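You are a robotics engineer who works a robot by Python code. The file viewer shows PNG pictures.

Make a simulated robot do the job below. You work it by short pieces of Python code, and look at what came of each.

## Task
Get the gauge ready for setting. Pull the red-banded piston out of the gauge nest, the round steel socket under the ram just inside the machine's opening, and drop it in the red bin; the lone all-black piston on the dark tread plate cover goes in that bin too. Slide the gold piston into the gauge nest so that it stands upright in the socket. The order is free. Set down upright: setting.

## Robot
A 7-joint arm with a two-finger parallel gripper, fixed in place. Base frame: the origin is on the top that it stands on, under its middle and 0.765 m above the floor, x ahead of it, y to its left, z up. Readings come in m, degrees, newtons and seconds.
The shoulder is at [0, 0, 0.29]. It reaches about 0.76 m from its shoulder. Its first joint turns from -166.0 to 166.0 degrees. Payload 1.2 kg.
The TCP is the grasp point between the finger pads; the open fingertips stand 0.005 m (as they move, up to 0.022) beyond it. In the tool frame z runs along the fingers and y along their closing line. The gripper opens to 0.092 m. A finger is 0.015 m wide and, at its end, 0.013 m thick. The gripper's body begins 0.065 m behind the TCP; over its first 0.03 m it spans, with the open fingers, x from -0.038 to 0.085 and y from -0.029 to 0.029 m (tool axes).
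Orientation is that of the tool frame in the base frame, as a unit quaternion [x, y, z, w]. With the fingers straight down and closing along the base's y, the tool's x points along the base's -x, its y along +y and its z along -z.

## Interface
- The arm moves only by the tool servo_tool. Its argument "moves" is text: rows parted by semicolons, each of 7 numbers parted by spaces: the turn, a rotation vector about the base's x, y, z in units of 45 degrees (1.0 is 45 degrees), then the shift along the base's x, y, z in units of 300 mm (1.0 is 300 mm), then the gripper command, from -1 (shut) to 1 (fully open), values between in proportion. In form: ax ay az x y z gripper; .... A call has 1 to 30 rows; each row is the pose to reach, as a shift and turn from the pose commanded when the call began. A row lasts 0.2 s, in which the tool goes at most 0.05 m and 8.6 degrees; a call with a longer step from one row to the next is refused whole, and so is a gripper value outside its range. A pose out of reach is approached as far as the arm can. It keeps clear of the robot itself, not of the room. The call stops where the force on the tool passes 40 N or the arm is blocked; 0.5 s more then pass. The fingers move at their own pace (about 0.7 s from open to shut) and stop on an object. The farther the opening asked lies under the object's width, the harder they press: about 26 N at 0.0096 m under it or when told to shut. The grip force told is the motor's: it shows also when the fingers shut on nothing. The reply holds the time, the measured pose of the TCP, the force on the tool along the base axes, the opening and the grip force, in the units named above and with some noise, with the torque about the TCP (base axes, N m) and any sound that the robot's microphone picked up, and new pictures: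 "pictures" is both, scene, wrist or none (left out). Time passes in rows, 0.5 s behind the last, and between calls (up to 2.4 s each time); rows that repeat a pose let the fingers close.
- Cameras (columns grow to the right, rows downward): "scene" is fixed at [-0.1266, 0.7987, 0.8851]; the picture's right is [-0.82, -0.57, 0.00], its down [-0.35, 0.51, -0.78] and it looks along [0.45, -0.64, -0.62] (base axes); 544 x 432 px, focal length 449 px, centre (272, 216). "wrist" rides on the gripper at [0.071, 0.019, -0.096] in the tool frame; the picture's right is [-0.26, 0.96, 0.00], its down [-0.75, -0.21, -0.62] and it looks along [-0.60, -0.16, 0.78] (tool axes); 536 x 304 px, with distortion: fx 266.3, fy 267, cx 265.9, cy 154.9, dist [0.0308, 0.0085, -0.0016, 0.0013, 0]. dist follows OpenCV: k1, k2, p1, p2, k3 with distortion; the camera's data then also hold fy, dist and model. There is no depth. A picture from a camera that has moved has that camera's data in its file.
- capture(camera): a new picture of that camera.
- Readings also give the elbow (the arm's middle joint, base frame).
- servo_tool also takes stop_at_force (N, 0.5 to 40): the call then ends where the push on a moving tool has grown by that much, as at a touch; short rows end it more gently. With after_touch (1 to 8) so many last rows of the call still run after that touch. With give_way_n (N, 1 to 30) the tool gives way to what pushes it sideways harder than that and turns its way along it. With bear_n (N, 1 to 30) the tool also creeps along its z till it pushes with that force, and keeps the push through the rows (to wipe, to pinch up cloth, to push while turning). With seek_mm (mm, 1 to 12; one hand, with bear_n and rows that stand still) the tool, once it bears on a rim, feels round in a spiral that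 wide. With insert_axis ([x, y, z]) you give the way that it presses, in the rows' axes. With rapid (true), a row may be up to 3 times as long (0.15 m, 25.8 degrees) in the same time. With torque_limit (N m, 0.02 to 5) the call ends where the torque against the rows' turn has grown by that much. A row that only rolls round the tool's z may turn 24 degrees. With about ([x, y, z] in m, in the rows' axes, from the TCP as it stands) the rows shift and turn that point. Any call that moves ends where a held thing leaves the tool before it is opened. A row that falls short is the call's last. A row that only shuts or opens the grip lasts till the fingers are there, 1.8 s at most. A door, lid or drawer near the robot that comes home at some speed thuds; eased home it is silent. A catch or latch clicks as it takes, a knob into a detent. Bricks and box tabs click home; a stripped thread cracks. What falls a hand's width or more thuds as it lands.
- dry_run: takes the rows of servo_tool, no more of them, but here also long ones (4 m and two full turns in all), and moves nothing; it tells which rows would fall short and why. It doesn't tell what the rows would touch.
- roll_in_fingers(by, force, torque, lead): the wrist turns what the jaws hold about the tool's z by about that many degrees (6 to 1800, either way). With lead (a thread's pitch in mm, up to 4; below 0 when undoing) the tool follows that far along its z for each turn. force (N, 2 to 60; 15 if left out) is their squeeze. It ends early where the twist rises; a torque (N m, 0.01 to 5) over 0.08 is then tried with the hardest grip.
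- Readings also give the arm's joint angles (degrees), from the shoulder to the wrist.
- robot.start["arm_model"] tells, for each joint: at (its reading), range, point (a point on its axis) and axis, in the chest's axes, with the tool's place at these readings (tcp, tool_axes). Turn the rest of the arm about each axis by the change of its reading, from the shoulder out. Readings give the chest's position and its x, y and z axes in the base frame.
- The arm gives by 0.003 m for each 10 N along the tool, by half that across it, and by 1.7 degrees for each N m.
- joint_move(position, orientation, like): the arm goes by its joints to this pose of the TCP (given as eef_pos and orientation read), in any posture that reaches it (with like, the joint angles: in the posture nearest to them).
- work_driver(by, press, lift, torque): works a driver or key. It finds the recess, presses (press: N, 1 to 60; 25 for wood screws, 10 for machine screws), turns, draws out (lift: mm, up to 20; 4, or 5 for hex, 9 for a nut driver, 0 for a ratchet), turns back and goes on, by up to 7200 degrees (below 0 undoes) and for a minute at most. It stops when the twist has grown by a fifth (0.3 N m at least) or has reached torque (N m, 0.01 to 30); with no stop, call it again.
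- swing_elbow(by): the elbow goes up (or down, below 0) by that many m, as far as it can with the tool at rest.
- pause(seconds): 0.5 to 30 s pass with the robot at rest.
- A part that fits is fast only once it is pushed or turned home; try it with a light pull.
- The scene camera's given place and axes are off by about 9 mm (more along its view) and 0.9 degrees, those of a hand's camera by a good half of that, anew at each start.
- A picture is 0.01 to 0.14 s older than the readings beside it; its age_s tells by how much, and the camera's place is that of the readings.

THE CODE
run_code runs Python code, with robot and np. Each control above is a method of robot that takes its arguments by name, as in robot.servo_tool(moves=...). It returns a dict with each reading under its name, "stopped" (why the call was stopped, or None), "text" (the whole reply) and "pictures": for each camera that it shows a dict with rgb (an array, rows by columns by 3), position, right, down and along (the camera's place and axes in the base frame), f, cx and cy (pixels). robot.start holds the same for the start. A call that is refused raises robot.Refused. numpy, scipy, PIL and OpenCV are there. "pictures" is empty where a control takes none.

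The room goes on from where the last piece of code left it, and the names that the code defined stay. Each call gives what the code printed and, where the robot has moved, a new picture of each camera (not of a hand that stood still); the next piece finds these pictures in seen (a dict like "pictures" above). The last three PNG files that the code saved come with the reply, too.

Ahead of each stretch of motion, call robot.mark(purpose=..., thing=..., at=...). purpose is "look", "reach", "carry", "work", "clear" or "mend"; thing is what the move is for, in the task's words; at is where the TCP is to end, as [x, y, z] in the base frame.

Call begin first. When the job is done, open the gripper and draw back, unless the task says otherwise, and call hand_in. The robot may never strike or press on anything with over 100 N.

Request:
begin()

```text
The code runs in /workdir/runs/start0.
clock: 0.0
eef_pos: [0.3246, 0.0708, 0.4019]
orientation: [0.001, 1.0, 0.0, 0.0]
contact_force: [0.3, -0.1, -0.3]
torque: [0.03, 0.0, 0.03]
opening: 0.0922
grasp_force: 0.0
joint angles: [-12.3, 6.4, -0.9, 85.2, -4.3, 88.3, 15.7]
elbow: [0.0615, 0.0119, 0.5762]
chest position: [0.0, -0.0004, 0.2902]
chest axes: [[1.0, -0.0002, 0.0], [0.0002, 1.0, 0.0], [0.0, 0.0, 1.0]]
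at 0 s; pictures: scene, wrist
```

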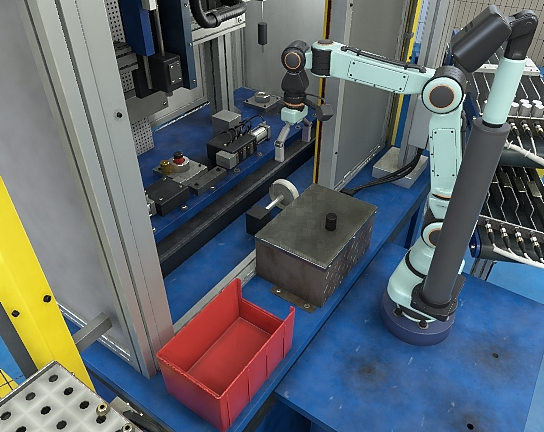

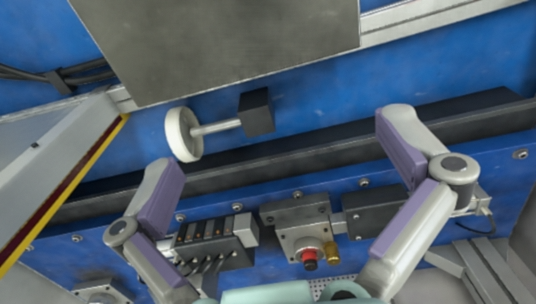

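```python
from PIL import Image
import numpy as np, cv2
S=robot.start
print(S.keys())
for k,v in S['pictures'].items():
    print(k,{a:b for a,b in v.items() if a!='rgb'})
print(S['arm_model'])
def save(img,name,box=None,s=3):
    im=Image.fromarray(img)
    if box: im=im.crop(box)
    im=im.resize((int(im.width*s),int(im.height*s)),Image.BICUBIC)
    im.save(name)
save(S['pictures']['scene']['rgb'],'a.png',None,2.5)
save(S['pictures']['scene']['rgb'],'b.png',(120,40,300,240),6)
save(S['pictures']['wrist']['rgb'],'c.png',(230,160,410,304),6)
```

```text
dict_keys(['stopped', 'text', 'clock', 'eef_pos', 'orientation', 'contact_force', 'torque', 'opening', 'grasp_force', 'joint angles', 'elbow', 'chest position', 'chest axes', 'pictures', 'arm_model'])
scene {'position': array([-0.1266,  0.7987,  0.8851]), 'right': array([-0.8217, -0.57  ,  0.    ]), 'down': array([-0.355 ,  0.5118, -0.7823]), 'along': array([ 0.4459, -0.6428, -0.6228]), 'f': 449.1, 'cx': 272.0, 'cy': 216.0, 'age_s': 0.114}
wrist {'position': array([0.2544, 0.0898, 0.4969]), 'right': array([2.630e-01, 9.647e-01, 9.000e-04]), 'down': array([ 0.7527, -0.2058,  0.6253]), 'along': array([ 0.6035, -0.1638, -0.7804]), 'f': 266.3, 'cx': 265.9, 'cy': 154.9, 'fy': 267.0, 'dist': array([ 0.0308,  0.0085, -0.0016,  0.0013,  0.    ]), 'model': 'radial', 'age_s': 0.127}
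{'at': [-12.28, 6.44, -0.91, 85.22, -4.34, 88.33, 15.73], 'range': [[-164.0, 164.0], [-84.0, 118.0], [-147.0, 147.0], [2.0, 147.0], [-84.0, 84.0], [-115.0, 115.0], [-172.0, 172.0]], 'point': [[0.0, 0.0, -0.1], [0.0, 0.0, 0.0], [0.0095, 0.0021, 0.0865], [0.061, 0.0128, 0.2848], [0.2735, 0.0556, 0.3086], [0.3255, 0.0702, 0.307], [0.3255, 0.0702, 0.237]], 'axis': [[0.0, 0.0, -1.0], [-0.2128, 0.9771, 0.0], [0.1096, 0.0239, 0.9937], [-0.1972, 0.9804, -0.0018], [-0.028, -0.0075, -0.9996], [-0.2708, 0.9626, 0.0004], [0.0, 0.0004, -1.0]], 'slides': [False, False, False, False, False, False, False], 'tcp': [0.3255, 0.0703, 0.111], 'tool_axes': [[-1.0, 0.0003, 0.0], [0.0003, 1.0, 0.0004], [0.0, 0.0004, -1.0]]}
at 0 s; pictures: a.png, b.png, c.png
```

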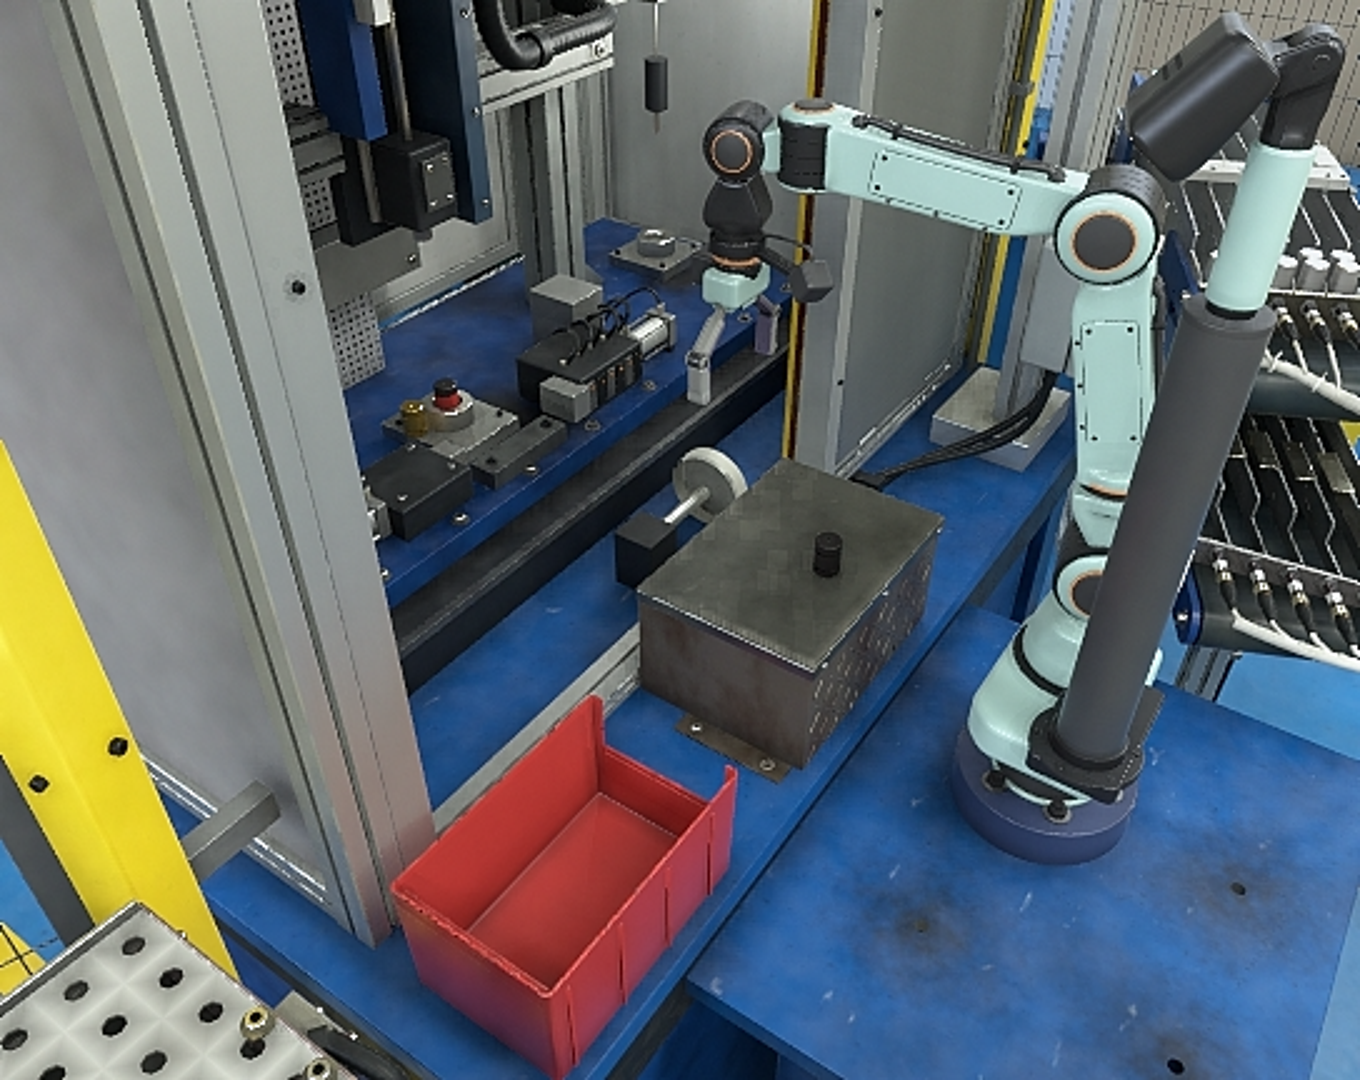

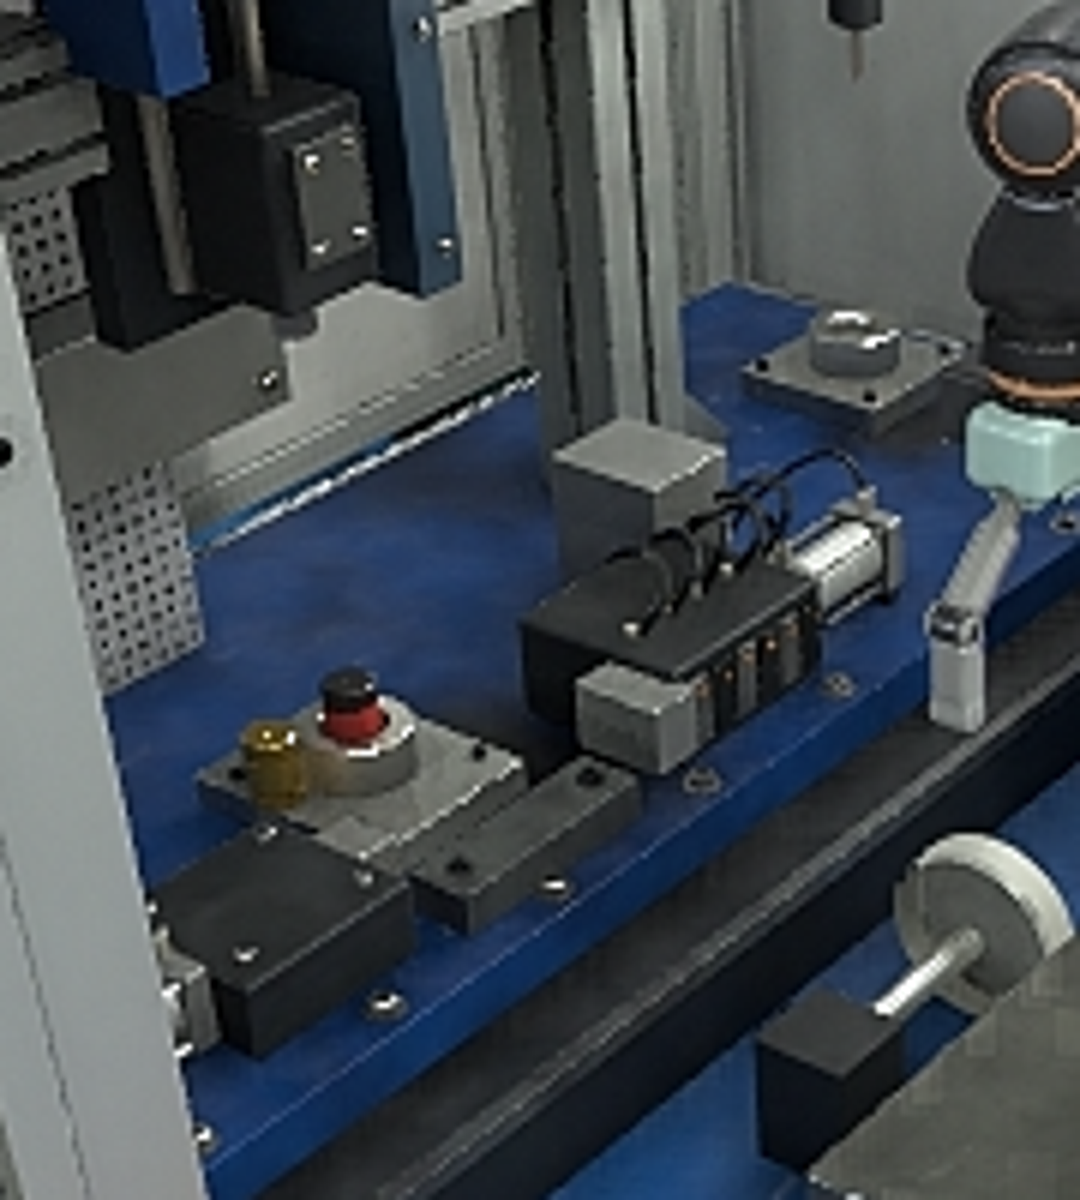

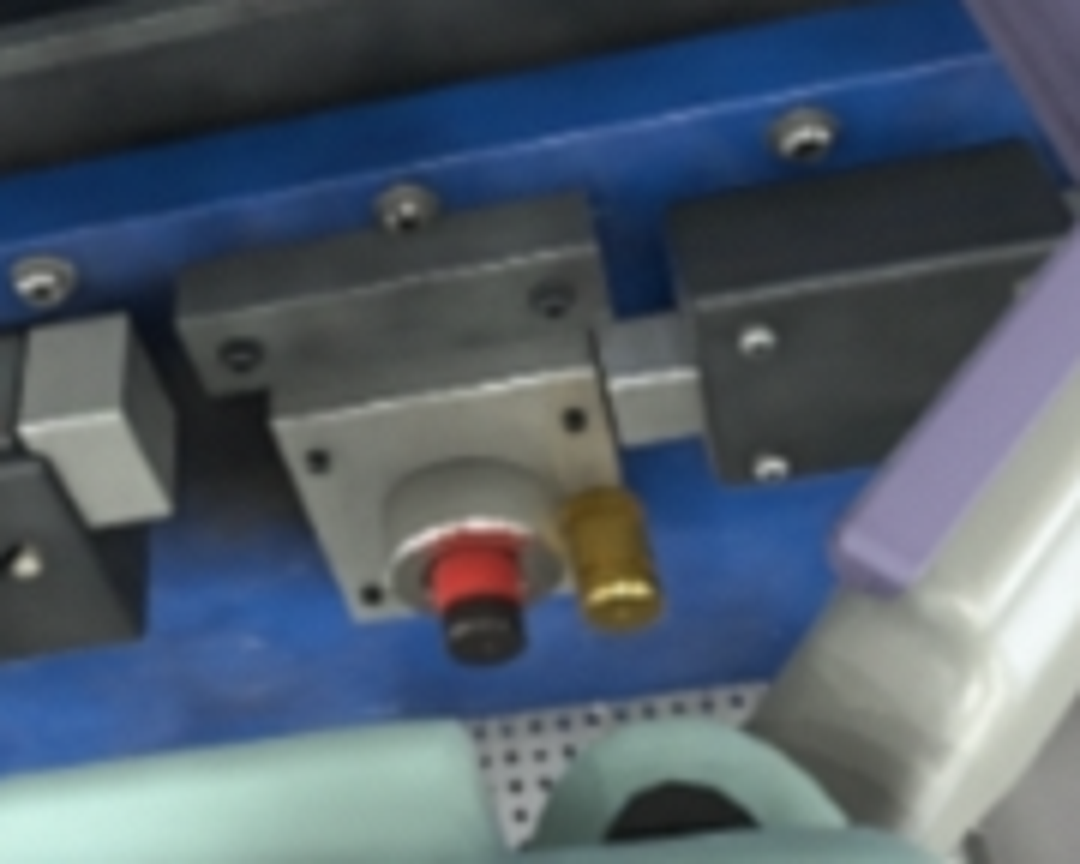

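```python
def ray(c,u,v):
    if 'dist' in c:
        K=np.array([[c['f'],0,c['cx']],[0,c['fy'],c['cy']],[0,0,1]])
        x,y=cv2.undistortPoints(np.array([[[u,v]]],float),K,np.array(c['dist']))[0,0]
    else:
        x=(u-c['cx'])/c['f'];y=(v-c['cy'])/c['f']
    d=np.array(c['right'])*x+np.array(c['down'])*y+np.array(c['along'])
    return np.array(c['position']),d/np.linalg.norm(d)
def proj(c,p):
    d=np.array(p,float)-c['position']
    q=np.array([d@c['right'],d@c['down'],d@c['along']])
    if 'dist' in c:
        K=np.array([[c['f'],0,c['cx']],[0,c['fy'],c['cy']],[0,0,1]])
        return cv2.projectPoints(q[None],np.zeros(3),np.zeros(3),K,np.array(c['dist']))[0][0,0]
    return np.array([c['cx']+c['f']*q[0]/q[2],c['cy']+c['f']*q[1]/q[2]])
def tri(*obs):
    A=np.zeros((3,3));b=np.zeros(3);R=[]
    for c,u,v in obs:
        o,d=ray(c,u,v);M=np.eye(3)-np.outer(d,d);A+=M;b+=M@o;R.append((o,M))
    p=np.linalg.solve(A,b)
    return p.round(4),[round(float(np.linalg.norm(M@(p-o))),4) for o,M in R]
def onz(c,u,v,z):
    o,d=ray(c,u,v);return (o+d*(z-o[2])/d[2]).round(4)
sc0=S['pictures']['scene'];w0=S['pictures']['wrist']
def B(x,y): return (120+(x+.5)/6-.5,40+(y+.5)/6-.5)
def C(x,y): return (230+(x+.5)/6-.5,160+(y+.5)/6-.5)
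pairs={'redtop':((348,684),(484,635)),'goldtop':((272,738),(621,605)),'boltA':((590,775),(240,354)),'boltB':((458,866),(551,297)),'pl1':((479,751),(318,460)),
'scr1':((553,885),(406,208)),'scr2':((383,1003),(803,135)),'scr0':((701,779),(42,281)),'blk1':((364,877),(757,340)),'blk2':((267,831),(770,467))}
for k,(a,b) in pairs.items():
    print(k,tri((sc0,*B(*a)),(w0,*C(*b))))
save(sc0['rgb'],'a.png',(0,330,200,432),6)
save(sc0['rgb'],'b.png',(230,160,400,330),6)
save(w0['rgb'],'c.png',None,2.5)
```

```text
redtop (array([0.7189, 0.0473, 0.239 ]), [0.0038, 0.0038])
goldtop (array([0.729 , 0.0894, 0.2286]), [0.005, 0.005])
boltA (array([ 0.6185, -0.0027,  0.1992]), [0.0043, 0.0043])
boltB (array([0.62  , 0.0879, 0.1971]), [0.0039, 0.0039])
pl1 (array([0.6801, 0.0067, 0.1957]), [0.0044, 0.0044])
scr1 (array([0.5966, 0.0527, 0.1756]), [0.0039, 0.0039])
scr2 (array([0.5973, 0.164 , 0.1757]), [0.0032, 0.0032])
scr0 (array([ 0.5986, -0.0593,  0.1748]), [0.0048, 0.0048])
blk1 (array([0.6254, 0.139 , 0.2183]), [0.0041, 0.0041])
blk2 (array([0.6839, 0.1388, 0.2196]), [0.0037, 0.0037])
at 0 s; pictures: a.png, b.png, c.png
```

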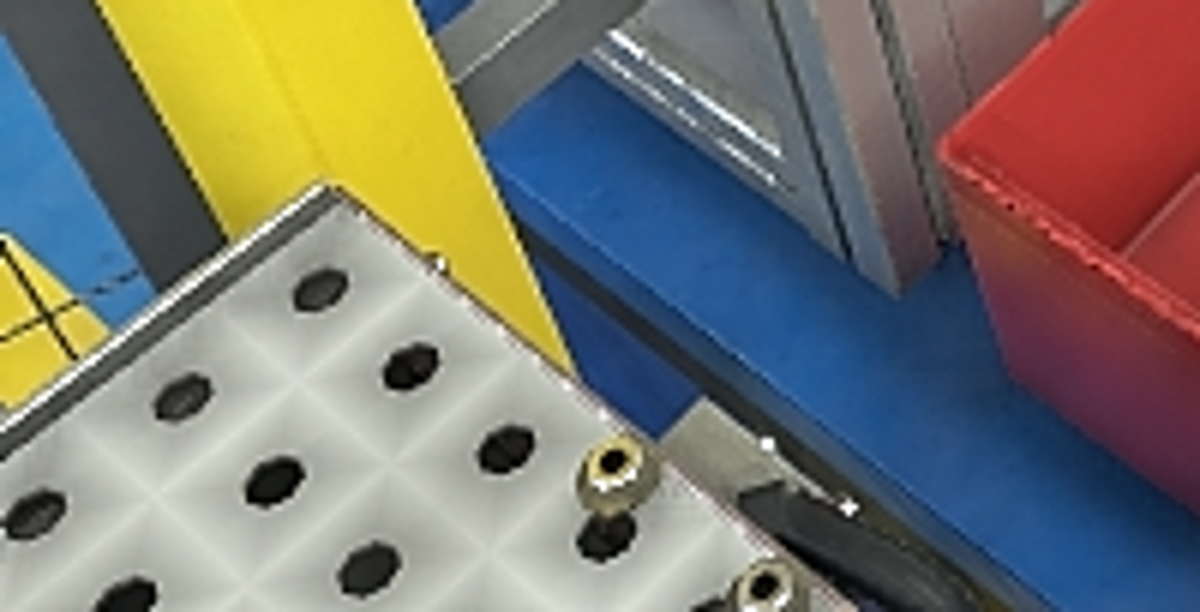

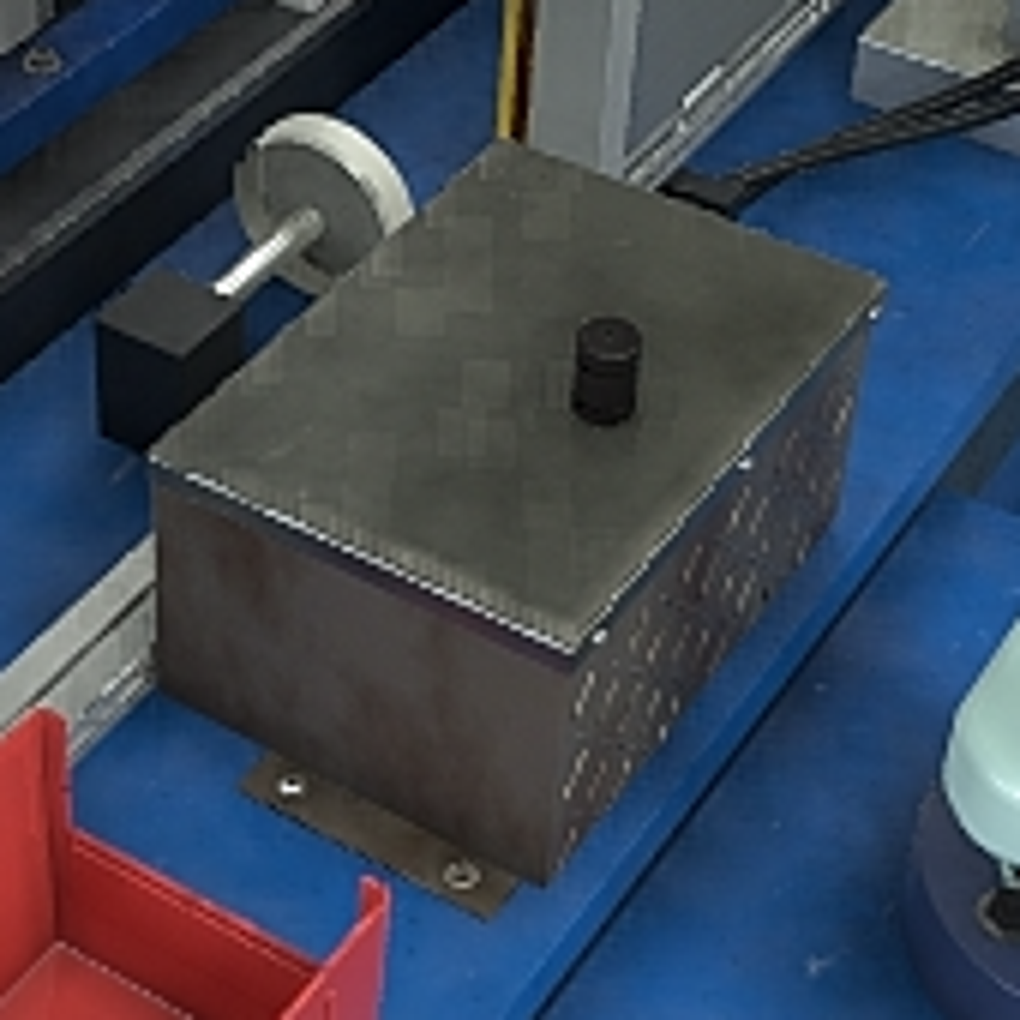

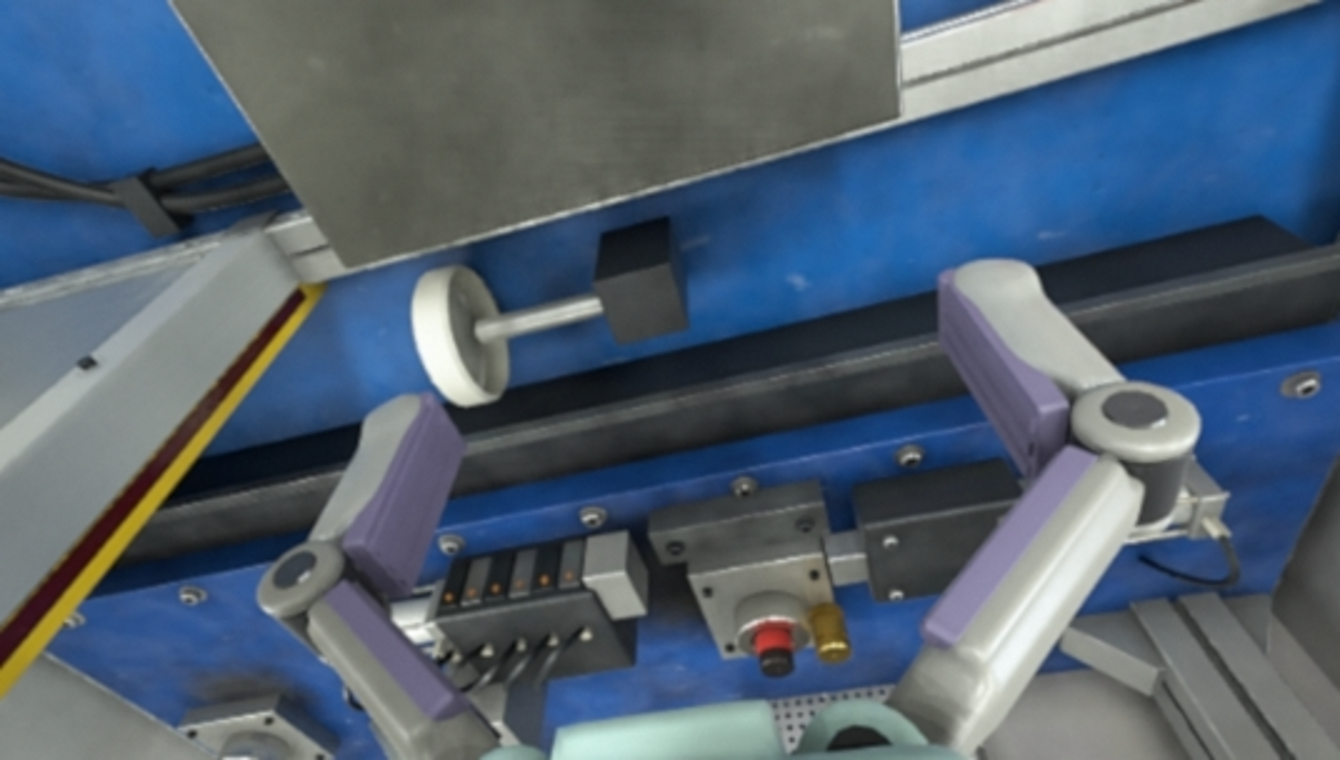

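```python
def B2(x,y): return (230+(x+.5)/6-.5,160+(y+.5)/6-.5)
def W(x,y): return ((x+.5)/2.5-.5,(y+.5)/2.5-.5)
def A(x,y): return ((x+.5)/2.5-.5,(y+.5)/2.5-.5)
print('cover far left',tri((sc0,*B2(150,458)),(w0,*W(899,118))))
print('cover far right',tri((sc0,*B2(500,140)),(w0,*W(346,267))))
print('blk top', tri((sc0,*B2(180,357)),(w0,*W(672,270))))
for z in (0.17,0.18,0.19,0.2,0.21):
    print(z,[onz(sc0,*B2(*p),z) for p in [(150,458),(500,140),(886,282),(573,652),(604,405)]])
# vertical lines
def vert(c,uv,xy):
    o,d=ray(c,*uv); t=((np.array(xy)-o[:2])@d[:2])/(d[:2]@d[:2]); return (o+t*d).round(4)
print('ram tip',vert(sc0,B(298,328),(0.719,0.047)))
print('ram block front-left bottom',vert(sc0,B(285,312),(0.69,0.075)))
for z in (0.03,0.04,0.05,0.06,0.07):
    print(z,'cover foot',onz(sc0,*B2(545,885),z),'bin foot',onz(sc0,*A(560,1078),z),onz(sc0,*A(420,975),z),onz(sc0,*A(728,868),z))
for z in (0.15,0.16,0.17,0.18,0.19):
    print(z,[onz(sc0,*A(*p),z) for p in [(392,886),(552,996),(735,768),(595,697)]])
```

```text
cover far left (array([0.3682, 0.1641, 0.1879]), [0.0042, 0.0042])
cover far right (array([ 0.377 , -0.1248,  0.1718]), [0.0025, 0.0025])
blk top (array([0.4475, 0.039 , 0.1211]), [0.0059, 0.0059])
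0.17 [array([0.3759, 0.1483, 0.17  ]), array([ 0.376, -0.128,  0.17 ]), array([ 0.1809, -0.1295,  0.17  ]), array([0.1814, 0.1469, 0.17  ]), array([0.2415, 0.0146, 0.17  ])]
0.18 [array([0.3689, 0.1574, 0.18  ]), array([ 0.3689, -0.1151,  0.18  ]), array([ 0.1766, -0.1165,  0.18  ]), array([0.1771, 0.156 , 0.18  ]), array([0.2364, 0.0255, 0.18  ])]
0.19 [array([0.3618, 0.1665, 0.19  ]), array([ 0.3619, -0.1021,  0.19  ]), array([ 0.1723, -0.1036,  0.19  ]), array([0.1728, 0.1651, 0.19  ]), array([0.2312, 0.0365, 0.19  ])]
0.2 [array([0.3548, 0.1756, 0.2   ]), array([ 0.3549, -0.0892,  0.2   ]), array([ 0.168 , -0.0906,  0.2   ]), array([0.1685, 0.1742, 0.2   ]), array([0.2261, 0.0475, 0.2   ])]
0.21 [array([0.3478, 0.1847, 0.21  ]), array([ 0.3478, -0.0762,  0.21  ]), array([ 0.1637, -0.0776,  0.21  ]), array([0.1642, 0.1834, 0.21  ]), array([0.2209, 0.0584, 0.21  ])]
ram tip [0.7178 0.0457 0.4101]
ram block front-left bottom [0.6906 0.0756 0.4344]
0.03 cover foot [0.1856 0.1417 0.03  ] bin foot [0.1859 0.5101 0.03  ] [0.3349 0.51   0.03  ] [0.1828 0.2785 0.03  ]
0.04 cover foot [0.182  0.1494 0.04  ] bin foot [0.1822 0.5134 0.04  ] [0.3295 0.5133 0.04  ] [0.1792 0.2846 0.04  ]
0.05 cover foot [0.1783 0.157  0.05  ] bin foot [0.1786 0.5168 0.05  ] [0.3241 0.5167 0.05  ] [0.1756 0.2906 0.05  ]
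0.06 cover foot [0.1746 0.1647 0.06  ] bin foot [0.1749 0.5202 0.06  ] [0.3187 0.5201 0.06  ] [0.1719 0.2967 0.06  ]
0.07 cover foot [0.171  0.1724 0.07  ] bin foot [0.1713 0.5236 0.07  ] [0.3133 0.5235 0.07  ] [0.1683 0.3028 0.07  ]
0.15 [array([0.34  , 0.5102, 0.15  ]), array([0.1832, 0.5094, 0.15  ]), array([0.188 , 0.2654, 0.15  ]), array([0.3348, 0.2682, 0.15  ])]
0.16 [array([0.3337, 0.5141, 0.16  ]), array([0.179 , 0.5134, 0.16  ]), array([0.1838, 0.2726, 0.16  ]), array([0.3285, 0.2754, 0.16  ])]
0.17 [array([0.3273, 0.5181, 0.17  ]), array([0.1748, 0.5173, 0.17  ]), array([0.1795, 0.2799, 0.17  ]), array([0.3223, 0.2826, 0.17  ])]
0.18 [array([0.321, 0.522, 0.18 ]), array([0.1706, 0.5212, 0.18  ]), array([0.1752, 0.2871, 0.18  ]), array([0.316 , 0.2898, 0.18  ])]
0.19 [array([0.3147, 0.5259, 0.19  ]), array([0.1664, 0.5252, 0.19  ]), array([0.1709, 0.2944, 0.19  ]), array([0.3097, 0.2971, 0.19  ])]
at 0 s; pictures: none, as the robot has not moved
```

```python
from scipy.spatial.transform import Rotation as Rot, Slerp
from scipy.optimize import least_squares
AM=S['arm_model']; q0=np.array(AM['at']); PT=np.array(AM['point']); AX=np.array(AM['axis']); AX=AX/np.linalg.norm(AX,axis=1)[:,None]
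LIM=np.array(AM['range']); CH=np.array([0,0,0.29])
def fk(q,allp=False):
    R=np.eye(3);t=np.zeros(3);pts=[]
    for i in range(7):
        pts.append(R@PT[i]+t+CH)
        Ri=Rot.from_rotvec(AX[i]*np.radians(q[i]-q0[i])).as_matrix()
        ti=PT[i]-Ri@PT[i]
        t=R@ti+t;R=R@Ri
    p=R@np.array(AM['tcp'])+t+CH; Rt=R@np.array(AM['tool_axes']).T
    return (p,Rt,np.array(pts)) if allp else (p,Rt)
def ik(p,Rt,qi,w=1e-4):
    def f(q):
        a,b=fk(q)
        return np.r_[(a-p)*10,Rot.from_matrix(b@Rt.T).as_rotvec(),w*(q-qi)]
    r=least_squares(f,np.clip(qi,LIM[:,0]+.1,LIM[:,1]-.1),bounds=(LIM[:,0],LIM[:,1]))
    return r.x.round(1),np.linalg.norm(r.fun[:3])/10,np.degrees(np.linalg.norm(r.fun[3:6]))
def Rside(tilt,yaw=0,roll=0):
    # camera up; tilt below level
    t=np.radians(tilt)
    z=np.array([np.cos(t),0,-np.sin(t)]);x=np.array([np.sin(t),0,np.cos(t)]);y=np.cross(z,x)
    return Rot.from_euler('z',yaw,degrees=True).as_matrix()@np.c_[x,y,z]@Rot.from_euler('z',roll,degrees=True).as_matrix()
for tilt in (15,20,25,30):
  for yaw in (-15,0,15):
    for s in (1,-1):
        q,e,ea=ik(np.array([0.708,0.047,0.233]),Rside(tilt,yaw),np.array([-4,70,0,40,0,0,s*165.]))
        print(tilt,yaw,s,q,round(e,4),round(ea,2),fk(q,True)[2][3].round(3))
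```

```text
15 -15 1 [ -4.6  70.2  24.7  44.4  33.2 -16.  172. ] 0.0 0.0 [0.28  0.035 0.363]
15 -15 -1 [ -14.9   68.8   -5.4   46.6   25.5   -5.5 -164.3] 0.0 0.0 [0.272 0.07  0.367]
15 0 1 [  0.2  63.9  13.9  56.7   9.3 -16.2 172. ] 0.0 0.0 [0.273 0.006 0.391]
15 0 -1 [  -8.5   63.5   -6.3   57.     4.1  -14.7 -172. ] 0.0 0.0 [0.27  0.037 0.393]
15 15 1 [  4.   65.1   5.1  53.8 -15.2 -11.5 167.8] 0.0 0.0 [ 0.275 -0.017  0.385]
15 15 -1 [  -6.3   66.1  -20.5   52.9  -21.8  -16.9 -172. ] 0.0 0.0 [0.276 0.02  0.382]
20 -15 1 [ -5.9  69.9  22.4  40.6  33.4  -6.9 172. ] 0.0 0.0 [0.279 0.04  0.364]
20 -15 -1 [ -14.5   68.4   -6.    43.6   23.3    2.5 -165.4] 0.0 0.0 [0.272 0.067 0.369]
20 0 1 [ -0.2  63.5  13.7  53.8  10.2  -8.  172. ] 0.0 0.0 [0.273 0.008 0.393]
20 0 -1 [  -8.5   63.    -7.    54.1    2.8   -6.5 -172. ] 0.0 0.0 [0.269 0.037 0.395]
20 15 1 [  3.7  64.6   5.5  51.  -13.6  -3.5 168.7] 0.0 0.0 [ 0.274 -0.015  0.387]
20 15 -1 [  -5.5   65.7  -19.3   49.7  -22.3   -8.4 -172. ] 0.0 0.0 [0.276 0.017 0.384]
25 -15 1 [ -7.6  70.8  18.8  34.5  33.2   3.7 172. ] 0.0 0.0 [0.279 0.047 0.359]
25 -15 -1 [ -14.2   69.1   -7.2   38.9   21.1   11.4 -166. ] 0.0 0.0 [0.274 0.065 0.366]
25 0 1 [ -1.   63.8  13.   49.4  10.9   0.9 172. ] 0.0 0.0 [0.273 0.012 0.392]
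25 0 -1 [  -8.2   63.4   -7.4   49.9    1.6    2.3 -172. ] 0.0 0.0 [0.27  0.035 0.393]
25 15 1 [  3.4  65.    6.   46.7 -12.    5.3 169.3] 0.0 0.0 [ 0.275 -0.013  0.386]
25 15 -1 [  -4.3   66.   -17.4   45.   -22.6    0.9 -172. ] 0.0 0.0 [0.276 0.012 0.382]
30 -15 1 [ -9.9  74.4  13.2  23.1  32.6  17.4 172. ] 0.0 0.01 [0.282 0.056 0.34 ]
30 -15 -1 [ -13.7   71.2   -9.7   31.3   18.2   22.  -165.5] 0.0 0.0 [0.277 0.062 0.355]
30 0 1 [ -2.   65.   11.7  43.3  11.5  10.7 172. ] 0.0 0.0 [0.275 0.016 0.386]
30 0 -1 [  -7.7   64.7   -7.5   43.9    0.5   11.9 -172. ] 0.0 0.0 [0.273 0.033 0.387]
30 15 1 [  2.9  66.5   6.8  40.4 -10.3  15.  169.5] 0.0 0.0 [ 0.278 -0.01   0.378]
30 15 -1 [  -2.8   67.5  -14.7   38.   -22.6   11.4 -172. ] 0.0 0.0 [0.279 0.006 0.374]
at 0 s; pictures: none, as the robot has not moved
```

```python
for nm,p in {'post foot corner':(375,946),'post foot left':(345,925),'post foot r':(395,930)}.items(): print(nm,onz(sc0,*A(*p),0.04))
def onx(c,u,v,x):
    o,d=ray(c,u,v);return (o+d*(x-o[0])/d[0]).round(4)
for x in (0.35,0.37):
    print('left post inner edge',[onx(sc0,*A(*p),x) for p in [(435,835),(345,400),(265,0)]])
    print('right post',[onx(sc0,*A(*p),x) for p in [(835,470),(850,200),(800,450),(810,200)]])
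print('yellow', tri((sc0,*A(785,450)),(w0,*W(290,315))))
print('black top',[onz(sc0,*B2(609,338),z) for z in (0.21,0.215,0.22)])
# robot features for the scene camera's offset
for nm,p in {'tipL':[0.3246,0.0708+0.052,0.397],'tipR':[0.3246,0.0708-0.052,0.397],'wrist':[0.3255,0.0702,0.597],'elbow':[0.0615,0.0119,0.5762]}.items():
    print(nm,(proj(sc0,p)+.5)*2.5-.5)
save(sc0['rgb'],'a.png',(260,30,350,180),7)
```

```text
post foot corner [0.379 0.516 0.04 ]
post foot left [0.4144 0.5167 0.04  ]
post foot r [0.3762 0.4959 0.04  ]
left post inner edge [array([0.35  , 0.4552, 0.1445]), array([0.35  , 0.4513, 0.5454]), array([0.35  , 0.4478, 0.7578])]
right post [array([ 0.35  , -0.2116,  0.116 ]), array([ 0.35  , -0.1817,  0.4577]), array([ 0.35  , -0.1177,  0.1965]), array([ 0.35  , -0.0981,  0.485 ])]
left post inner edge [array([0.37  , 0.4408, 0.1134]), array([0.37  , 0.4368, 0.5311]), array([0.37  , 0.4331, 0.7525])]
right post [array([ 0.37  , -0.254 ,  0.0837]), array([ 0.37  , -0.2228,  0.4398]), array([ 0.37  , -0.1561,  0.1677]), array([ 0.37  , -0.1357,  0.4682])]
yellow (array([ 0.4242, -0.2193,  0.1121]), [0.0006, 0.0006])
black top [array([0.2397, 0.0204, 0.21  ]), array([0.237 , 0.0261, 0.215 ]), array([0.2343, 0.0319, 0.22  ])]
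tipL [698.08980765 392.27511002]
tipR [763.0650007  342.76175731]
wrist [738.59209797 133.63419105]
elbow [1102.72857223  213.68252001]
at 0 s; pictures: a.png
```

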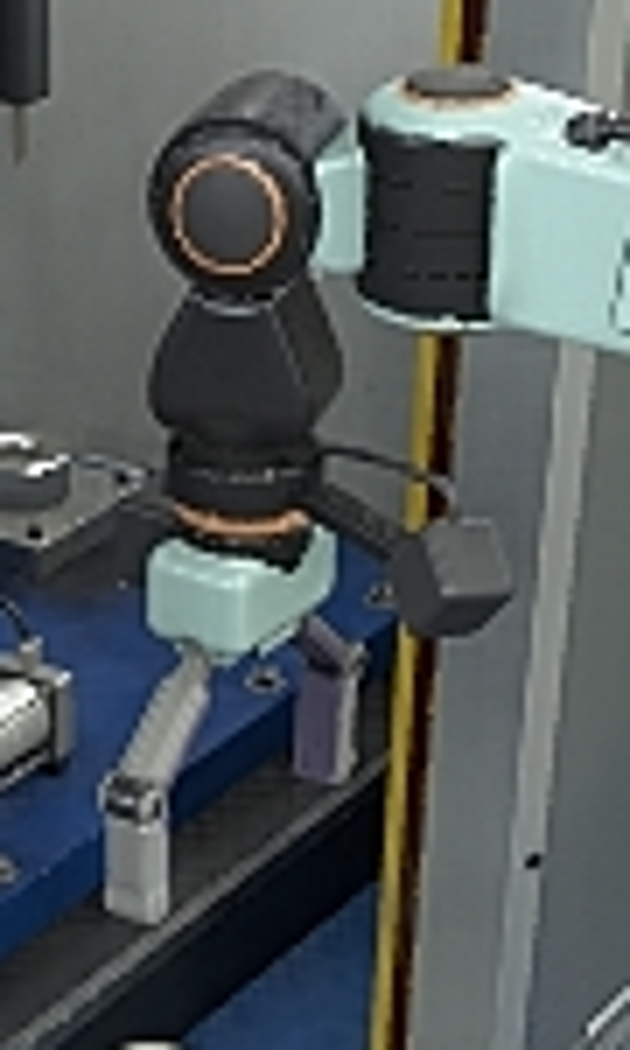

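```python
def Rdown(yaw): return Rot.from_euler('z',yaw,degrees=True).as_matrix()@np.diag([-1.,1,-1])
cmd={'p':np.array(S['eef_pos'],float),'R':Rot.from_quat(S['orientation']).as_matrix(),'g':1.0}
def G(w): return float(np.clip(w/0.046-1,-1,1))
def path(wps,vmax=0.04,wmax=7.5,nmin=1,ease=True,smooth=0.0):
    """wps: list of (p,R,g). returns list of absolute poses"""
    P=[cmd['p']]+[np.array(w[0],float) for w in wps];Rs=[cmd['R']]+[w[1] for w in wps];Gs=[cmd['g']]+[w[2] for w in wps]
    c=[0]
    for i in range(len(wps)):
        c.append(c[-1]+max(np.linalg.norm(P[i+1]-P[i])/vmax,np.degrees(Rot.from_matrix(Rs[i+1]@Rs[i].T).magnitude())/wmax,1e-3))
    c=np.array(c);T=c[-1];sl=Slerp(c,Rot.from_matrix(np.array(Rs)))
    n=max(nmin,int(np.ceil(T+(1.5 if ease else 0))))
    v=np.ones(n)
    if ease and n>=4: v[0]=.55;v[-1]=.35;v[-2]=.75
    s=np.cumsum(v)/v.sum()*T
    P=np.array(P);out=[]
    for t in s:
        t=min(t,T);h=min(smooth,t,T-t)
        ts=np.linspace(t-h,t+h,9)
        p=np.array([np.interp(ts,c,P[:,k]).mean() for k in range(3)])
        out.append((p,sl(t).as_matrix(),float(np.interp(t,c,Gs))))
    return out
def rows(ps):
    return '; '.join(' '.join('%.5f'%x for x in np.r_[Rot.from_matrix(R@cmd['R'].T).as_rotvec()/(np.pi/4),(p-cmd['p'])/0.3,g]) for p,R,g in ps)
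log=[]
def show(r):
    print({k:r[k] for k in ('stopped','clock','eef_pos','orientation','contact_force','torque','opening','grasp_force','joint angles') if k in r})
    ex=[l for l in r['text'].split('\n') if not l.startswith(('clock','eef_pos','orientation','contact_force','torque','opening','grasp_force','joint angles','elbow','chest'))]
    print(ex)
def run(ps,**kw):
    r=robot.servo_tool(moves=rows(ps),**kw);show(r);log.append(r)
    if r['stopped'] is None:
        cmd.update(p=ps[-1][0].copy(),R=ps[-1][1].copy(),g=ps[-1][2])
    else:
        cmd.update(p=np.array(r['eef_pos'],float),R=Rot.from_quat(r['orientation']).as_matrix(),g=ps[-1][2])
    print('meas-cmd',(np.array(r['eef_pos'])-cmd['p']).round(4),np.degrees(Rot.from_matrix(Rot.from_quat(r['orientation']).as_matrix()@cmd['R'].T).as_rotvec()).round(2))
    return r
print([onz(sc0,B2(609,338)[0]-1,B2(609,338)[1]-3.7,z) for z in (0.21,0.215,0.22,0.225)])
print('cover far left',tri((sc0,B2(150,458)[0]-1,B2(150,458)[1]-3.7),(w0,*W(899,118))))
print('cover far right',tri((sc0,B2(500,140)[0]-1,B2(500,140)[1]-3.7),(w0,*W(346,267))))
ps=path([([0.240,0.018,0.275],Rdown(50),G(0.07))])
print(robot.dry_run(moves=rows(ps))['text'])
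robot.mark(purpose='reach',thing='all-black piston',at=[0.240,0.018,0.212])
r=run(ps,pictures='both')
w1=r['pictures']['wrist'];sc1=r['pictures']['scene']
save(w1['rgb'],'a.png',None,2.5)
```

```text
[array([0.2488, 0.009 , 0.21  ]), array([0.246 , 0.0148, 0.215 ]), array([0.2432, 0.0207, 0.22  ]), array([0.2404, 0.0265, 0.225 ])]
cover far left (array([0.3682, 0.1631, 0.1966]), [0.001, 0.001])
cover far right (array([ 0.3695, -0.108 ,  0.1961]), [0.0005, 0.0005])
every row is in reach
{'stopped': None, 'clock': 2.5, 'eef_pos': [0.2395, 0.0161, 0.2727], 'orientation': [-0.422, 0.907, -0.002, 0.001], 'contact_force': [-0.5, 0.2, 0.5], 'torque': [-0.03, 0.01, 0.0], 'opening': 0.0706, 'grasp_force': 0.1, 'joint angles': [-15.6, -7.4, -10.0, 127.9, 2.7, 59.2, -46.7]}
["joints allow a turn about the tool's z of: [220.0, -120.0]"]
meas-cmd [-0.0005 -0.0019 -0.0023] [-0.16 -0.2  -0.1 ]
at 2 s; pictures: scene, wrist, a.png
```

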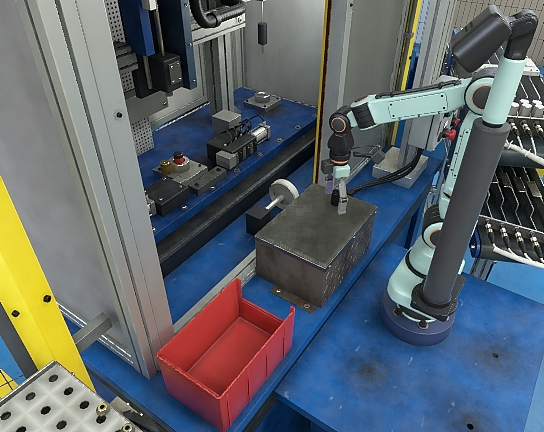

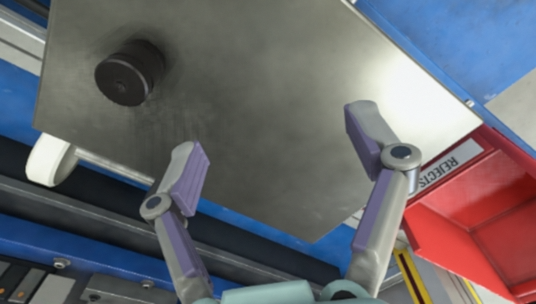

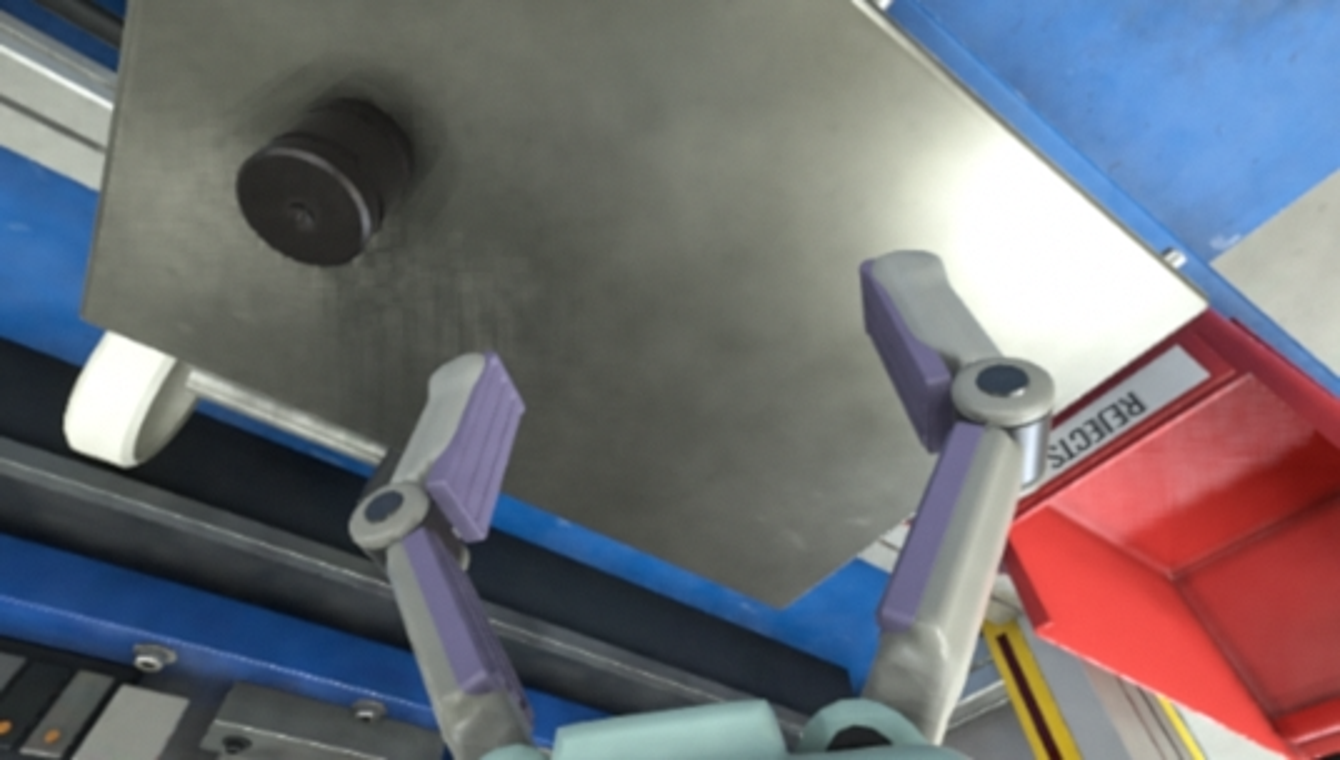

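```python
a=Image.fromarray(sc0['rgb']).crop((280,140,400,260)).resize((720,720),Image.BICUBIC)
b=Image.fromarray(sc1['rgb']).crop((280,140,400,260)).resize((720,720),Image.BICUBIC)
c=Image.fromarray(seen['scene']['rgb']).crop((280,140,400,260)).resize((720,720),Image.BICUBIC)
im=Image.new('RGB',(2160,720));im.paste(a,(0,0));im.paste(b,(720,0));im.paste(c,(1440,0));im.save('a.png')
print({a:b for a,b in w1.items() if a!='rgb'})
print([onz(w1,*W(305,203),z) for z in (0.215,0.225,0.235)])
for nm,p,q in (('farleft',(150,458),(783,607)),('farright',(500,140),(83,318)),('nearleft',(573,652),(1208,305))):
    print(nm,tri((sc0,B2(*p)[0]-1,B2(*p)[1]-3.7),(w1,*W(*q))))
print(tri((w0,*W(899,118)),(w1,*W(783,607))),tri((w0,*W(346,267)),(w1,*W(83,318))))
```

```text
{'position': array([ 0.1792, -0.0244,  0.3681]), 'right': array([-0.5708,  0.8211, -0.003 ]), 'down': array([0.6395, 0.4469, 0.6256]), 'along': array([ 0.515 ,  0.3552, -0.7801]), 'f': 266.3, 'cx': 265.9, 'cy': 154.9, 'fy': 267.0, 'dist': array([ 0.0308,  0.0085, -0.0016,  0.0013,  0.    ]), 'model': 'radial', 'age_s': 0.11}
[array([ 0.2834, -0.0577,  0.215 ]), array([ 0.2766, -0.0556,  0.225 ]), array([ 0.2697, -0.0534,  0.235 ])]
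farleft (array([0.3641, 0.166 , 0.1988]), [0.0011, 0.0011])
farright (array([ 0.3659, -0.1023,  0.2006]), [0.0001, 0.0001])
nearleft (array([0.1764, 0.1642, 0.1984]), [0.0001, 0.0001])
(array([0.3662, 0.1649, 0.198 ]), [0.003, 0.003]) (array([ 0.3681, -0.104 ,  0.1997]), [0.0012, 0.0012])
at 2 s; pictures: none, as the robot has not moved
```

View /workdir/runs/start0/a.png

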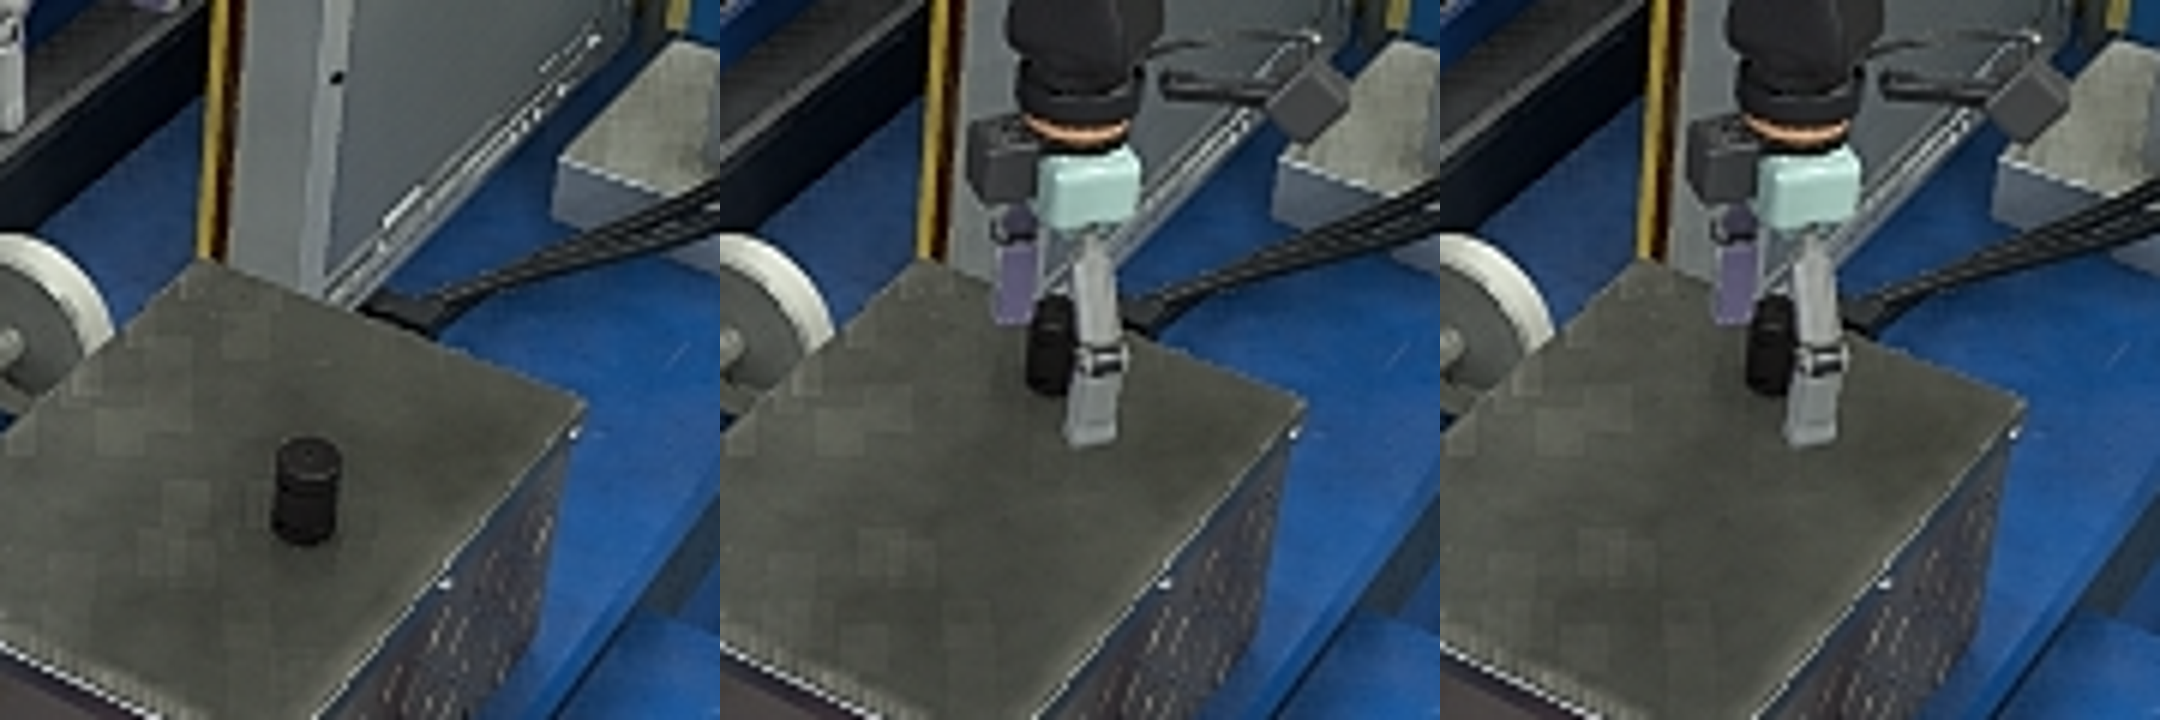

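```python
r=robot.capture(camera='wrist');w1b=r['pictures']['wrist'];show(r)
r=robot.capture(camera='scene');sc1b=r['pictures']['scene']
a=Image.fromarray(w1['rgb']).crop((80,25,180,125)).resize((800,800),Image.BICUBIC)
b=Image.fromarray(np.clip((w1b['rgb']/255.)**0.6*255,0,255).astype('uint8')).crop((80,25,180,125)).resize((800,800),Image.BICUBIC)
im=Image.new('RGB',(1600,800));im.paste(a,(0,0));im.paste(b,(800,0));im.save('d.png')
save(np.clip((sc1b['rgb']/255.)**0.6*255,0,255).astype('uint8'),'e.png',(315,175,365,225),14)
print({a:b for a,b in w1b.items() if a!='rgb'})
```

```text
{'stopped': None}
['taken']
{'position': array([ 0.1792, -0.0244,  0.3681]), 'right': array([-0.5708,  0.8211, -0.003 ]), 'down': array([0.6395, 0.4469, 0.6256]), 'along': array([ 0.515 ,  0.3552, -0.7801]), 'f': 266.3, 'cx': 265.9, 'cy': 154.9, 'fy': 267.0, 'dist': array([ 0.0308,  0.0085, -0.0016,  0.0013,  0.    ]), 'model': 'radial', 'age_s': 0.11}
at 2 s; pictures: d.png, e.png
```

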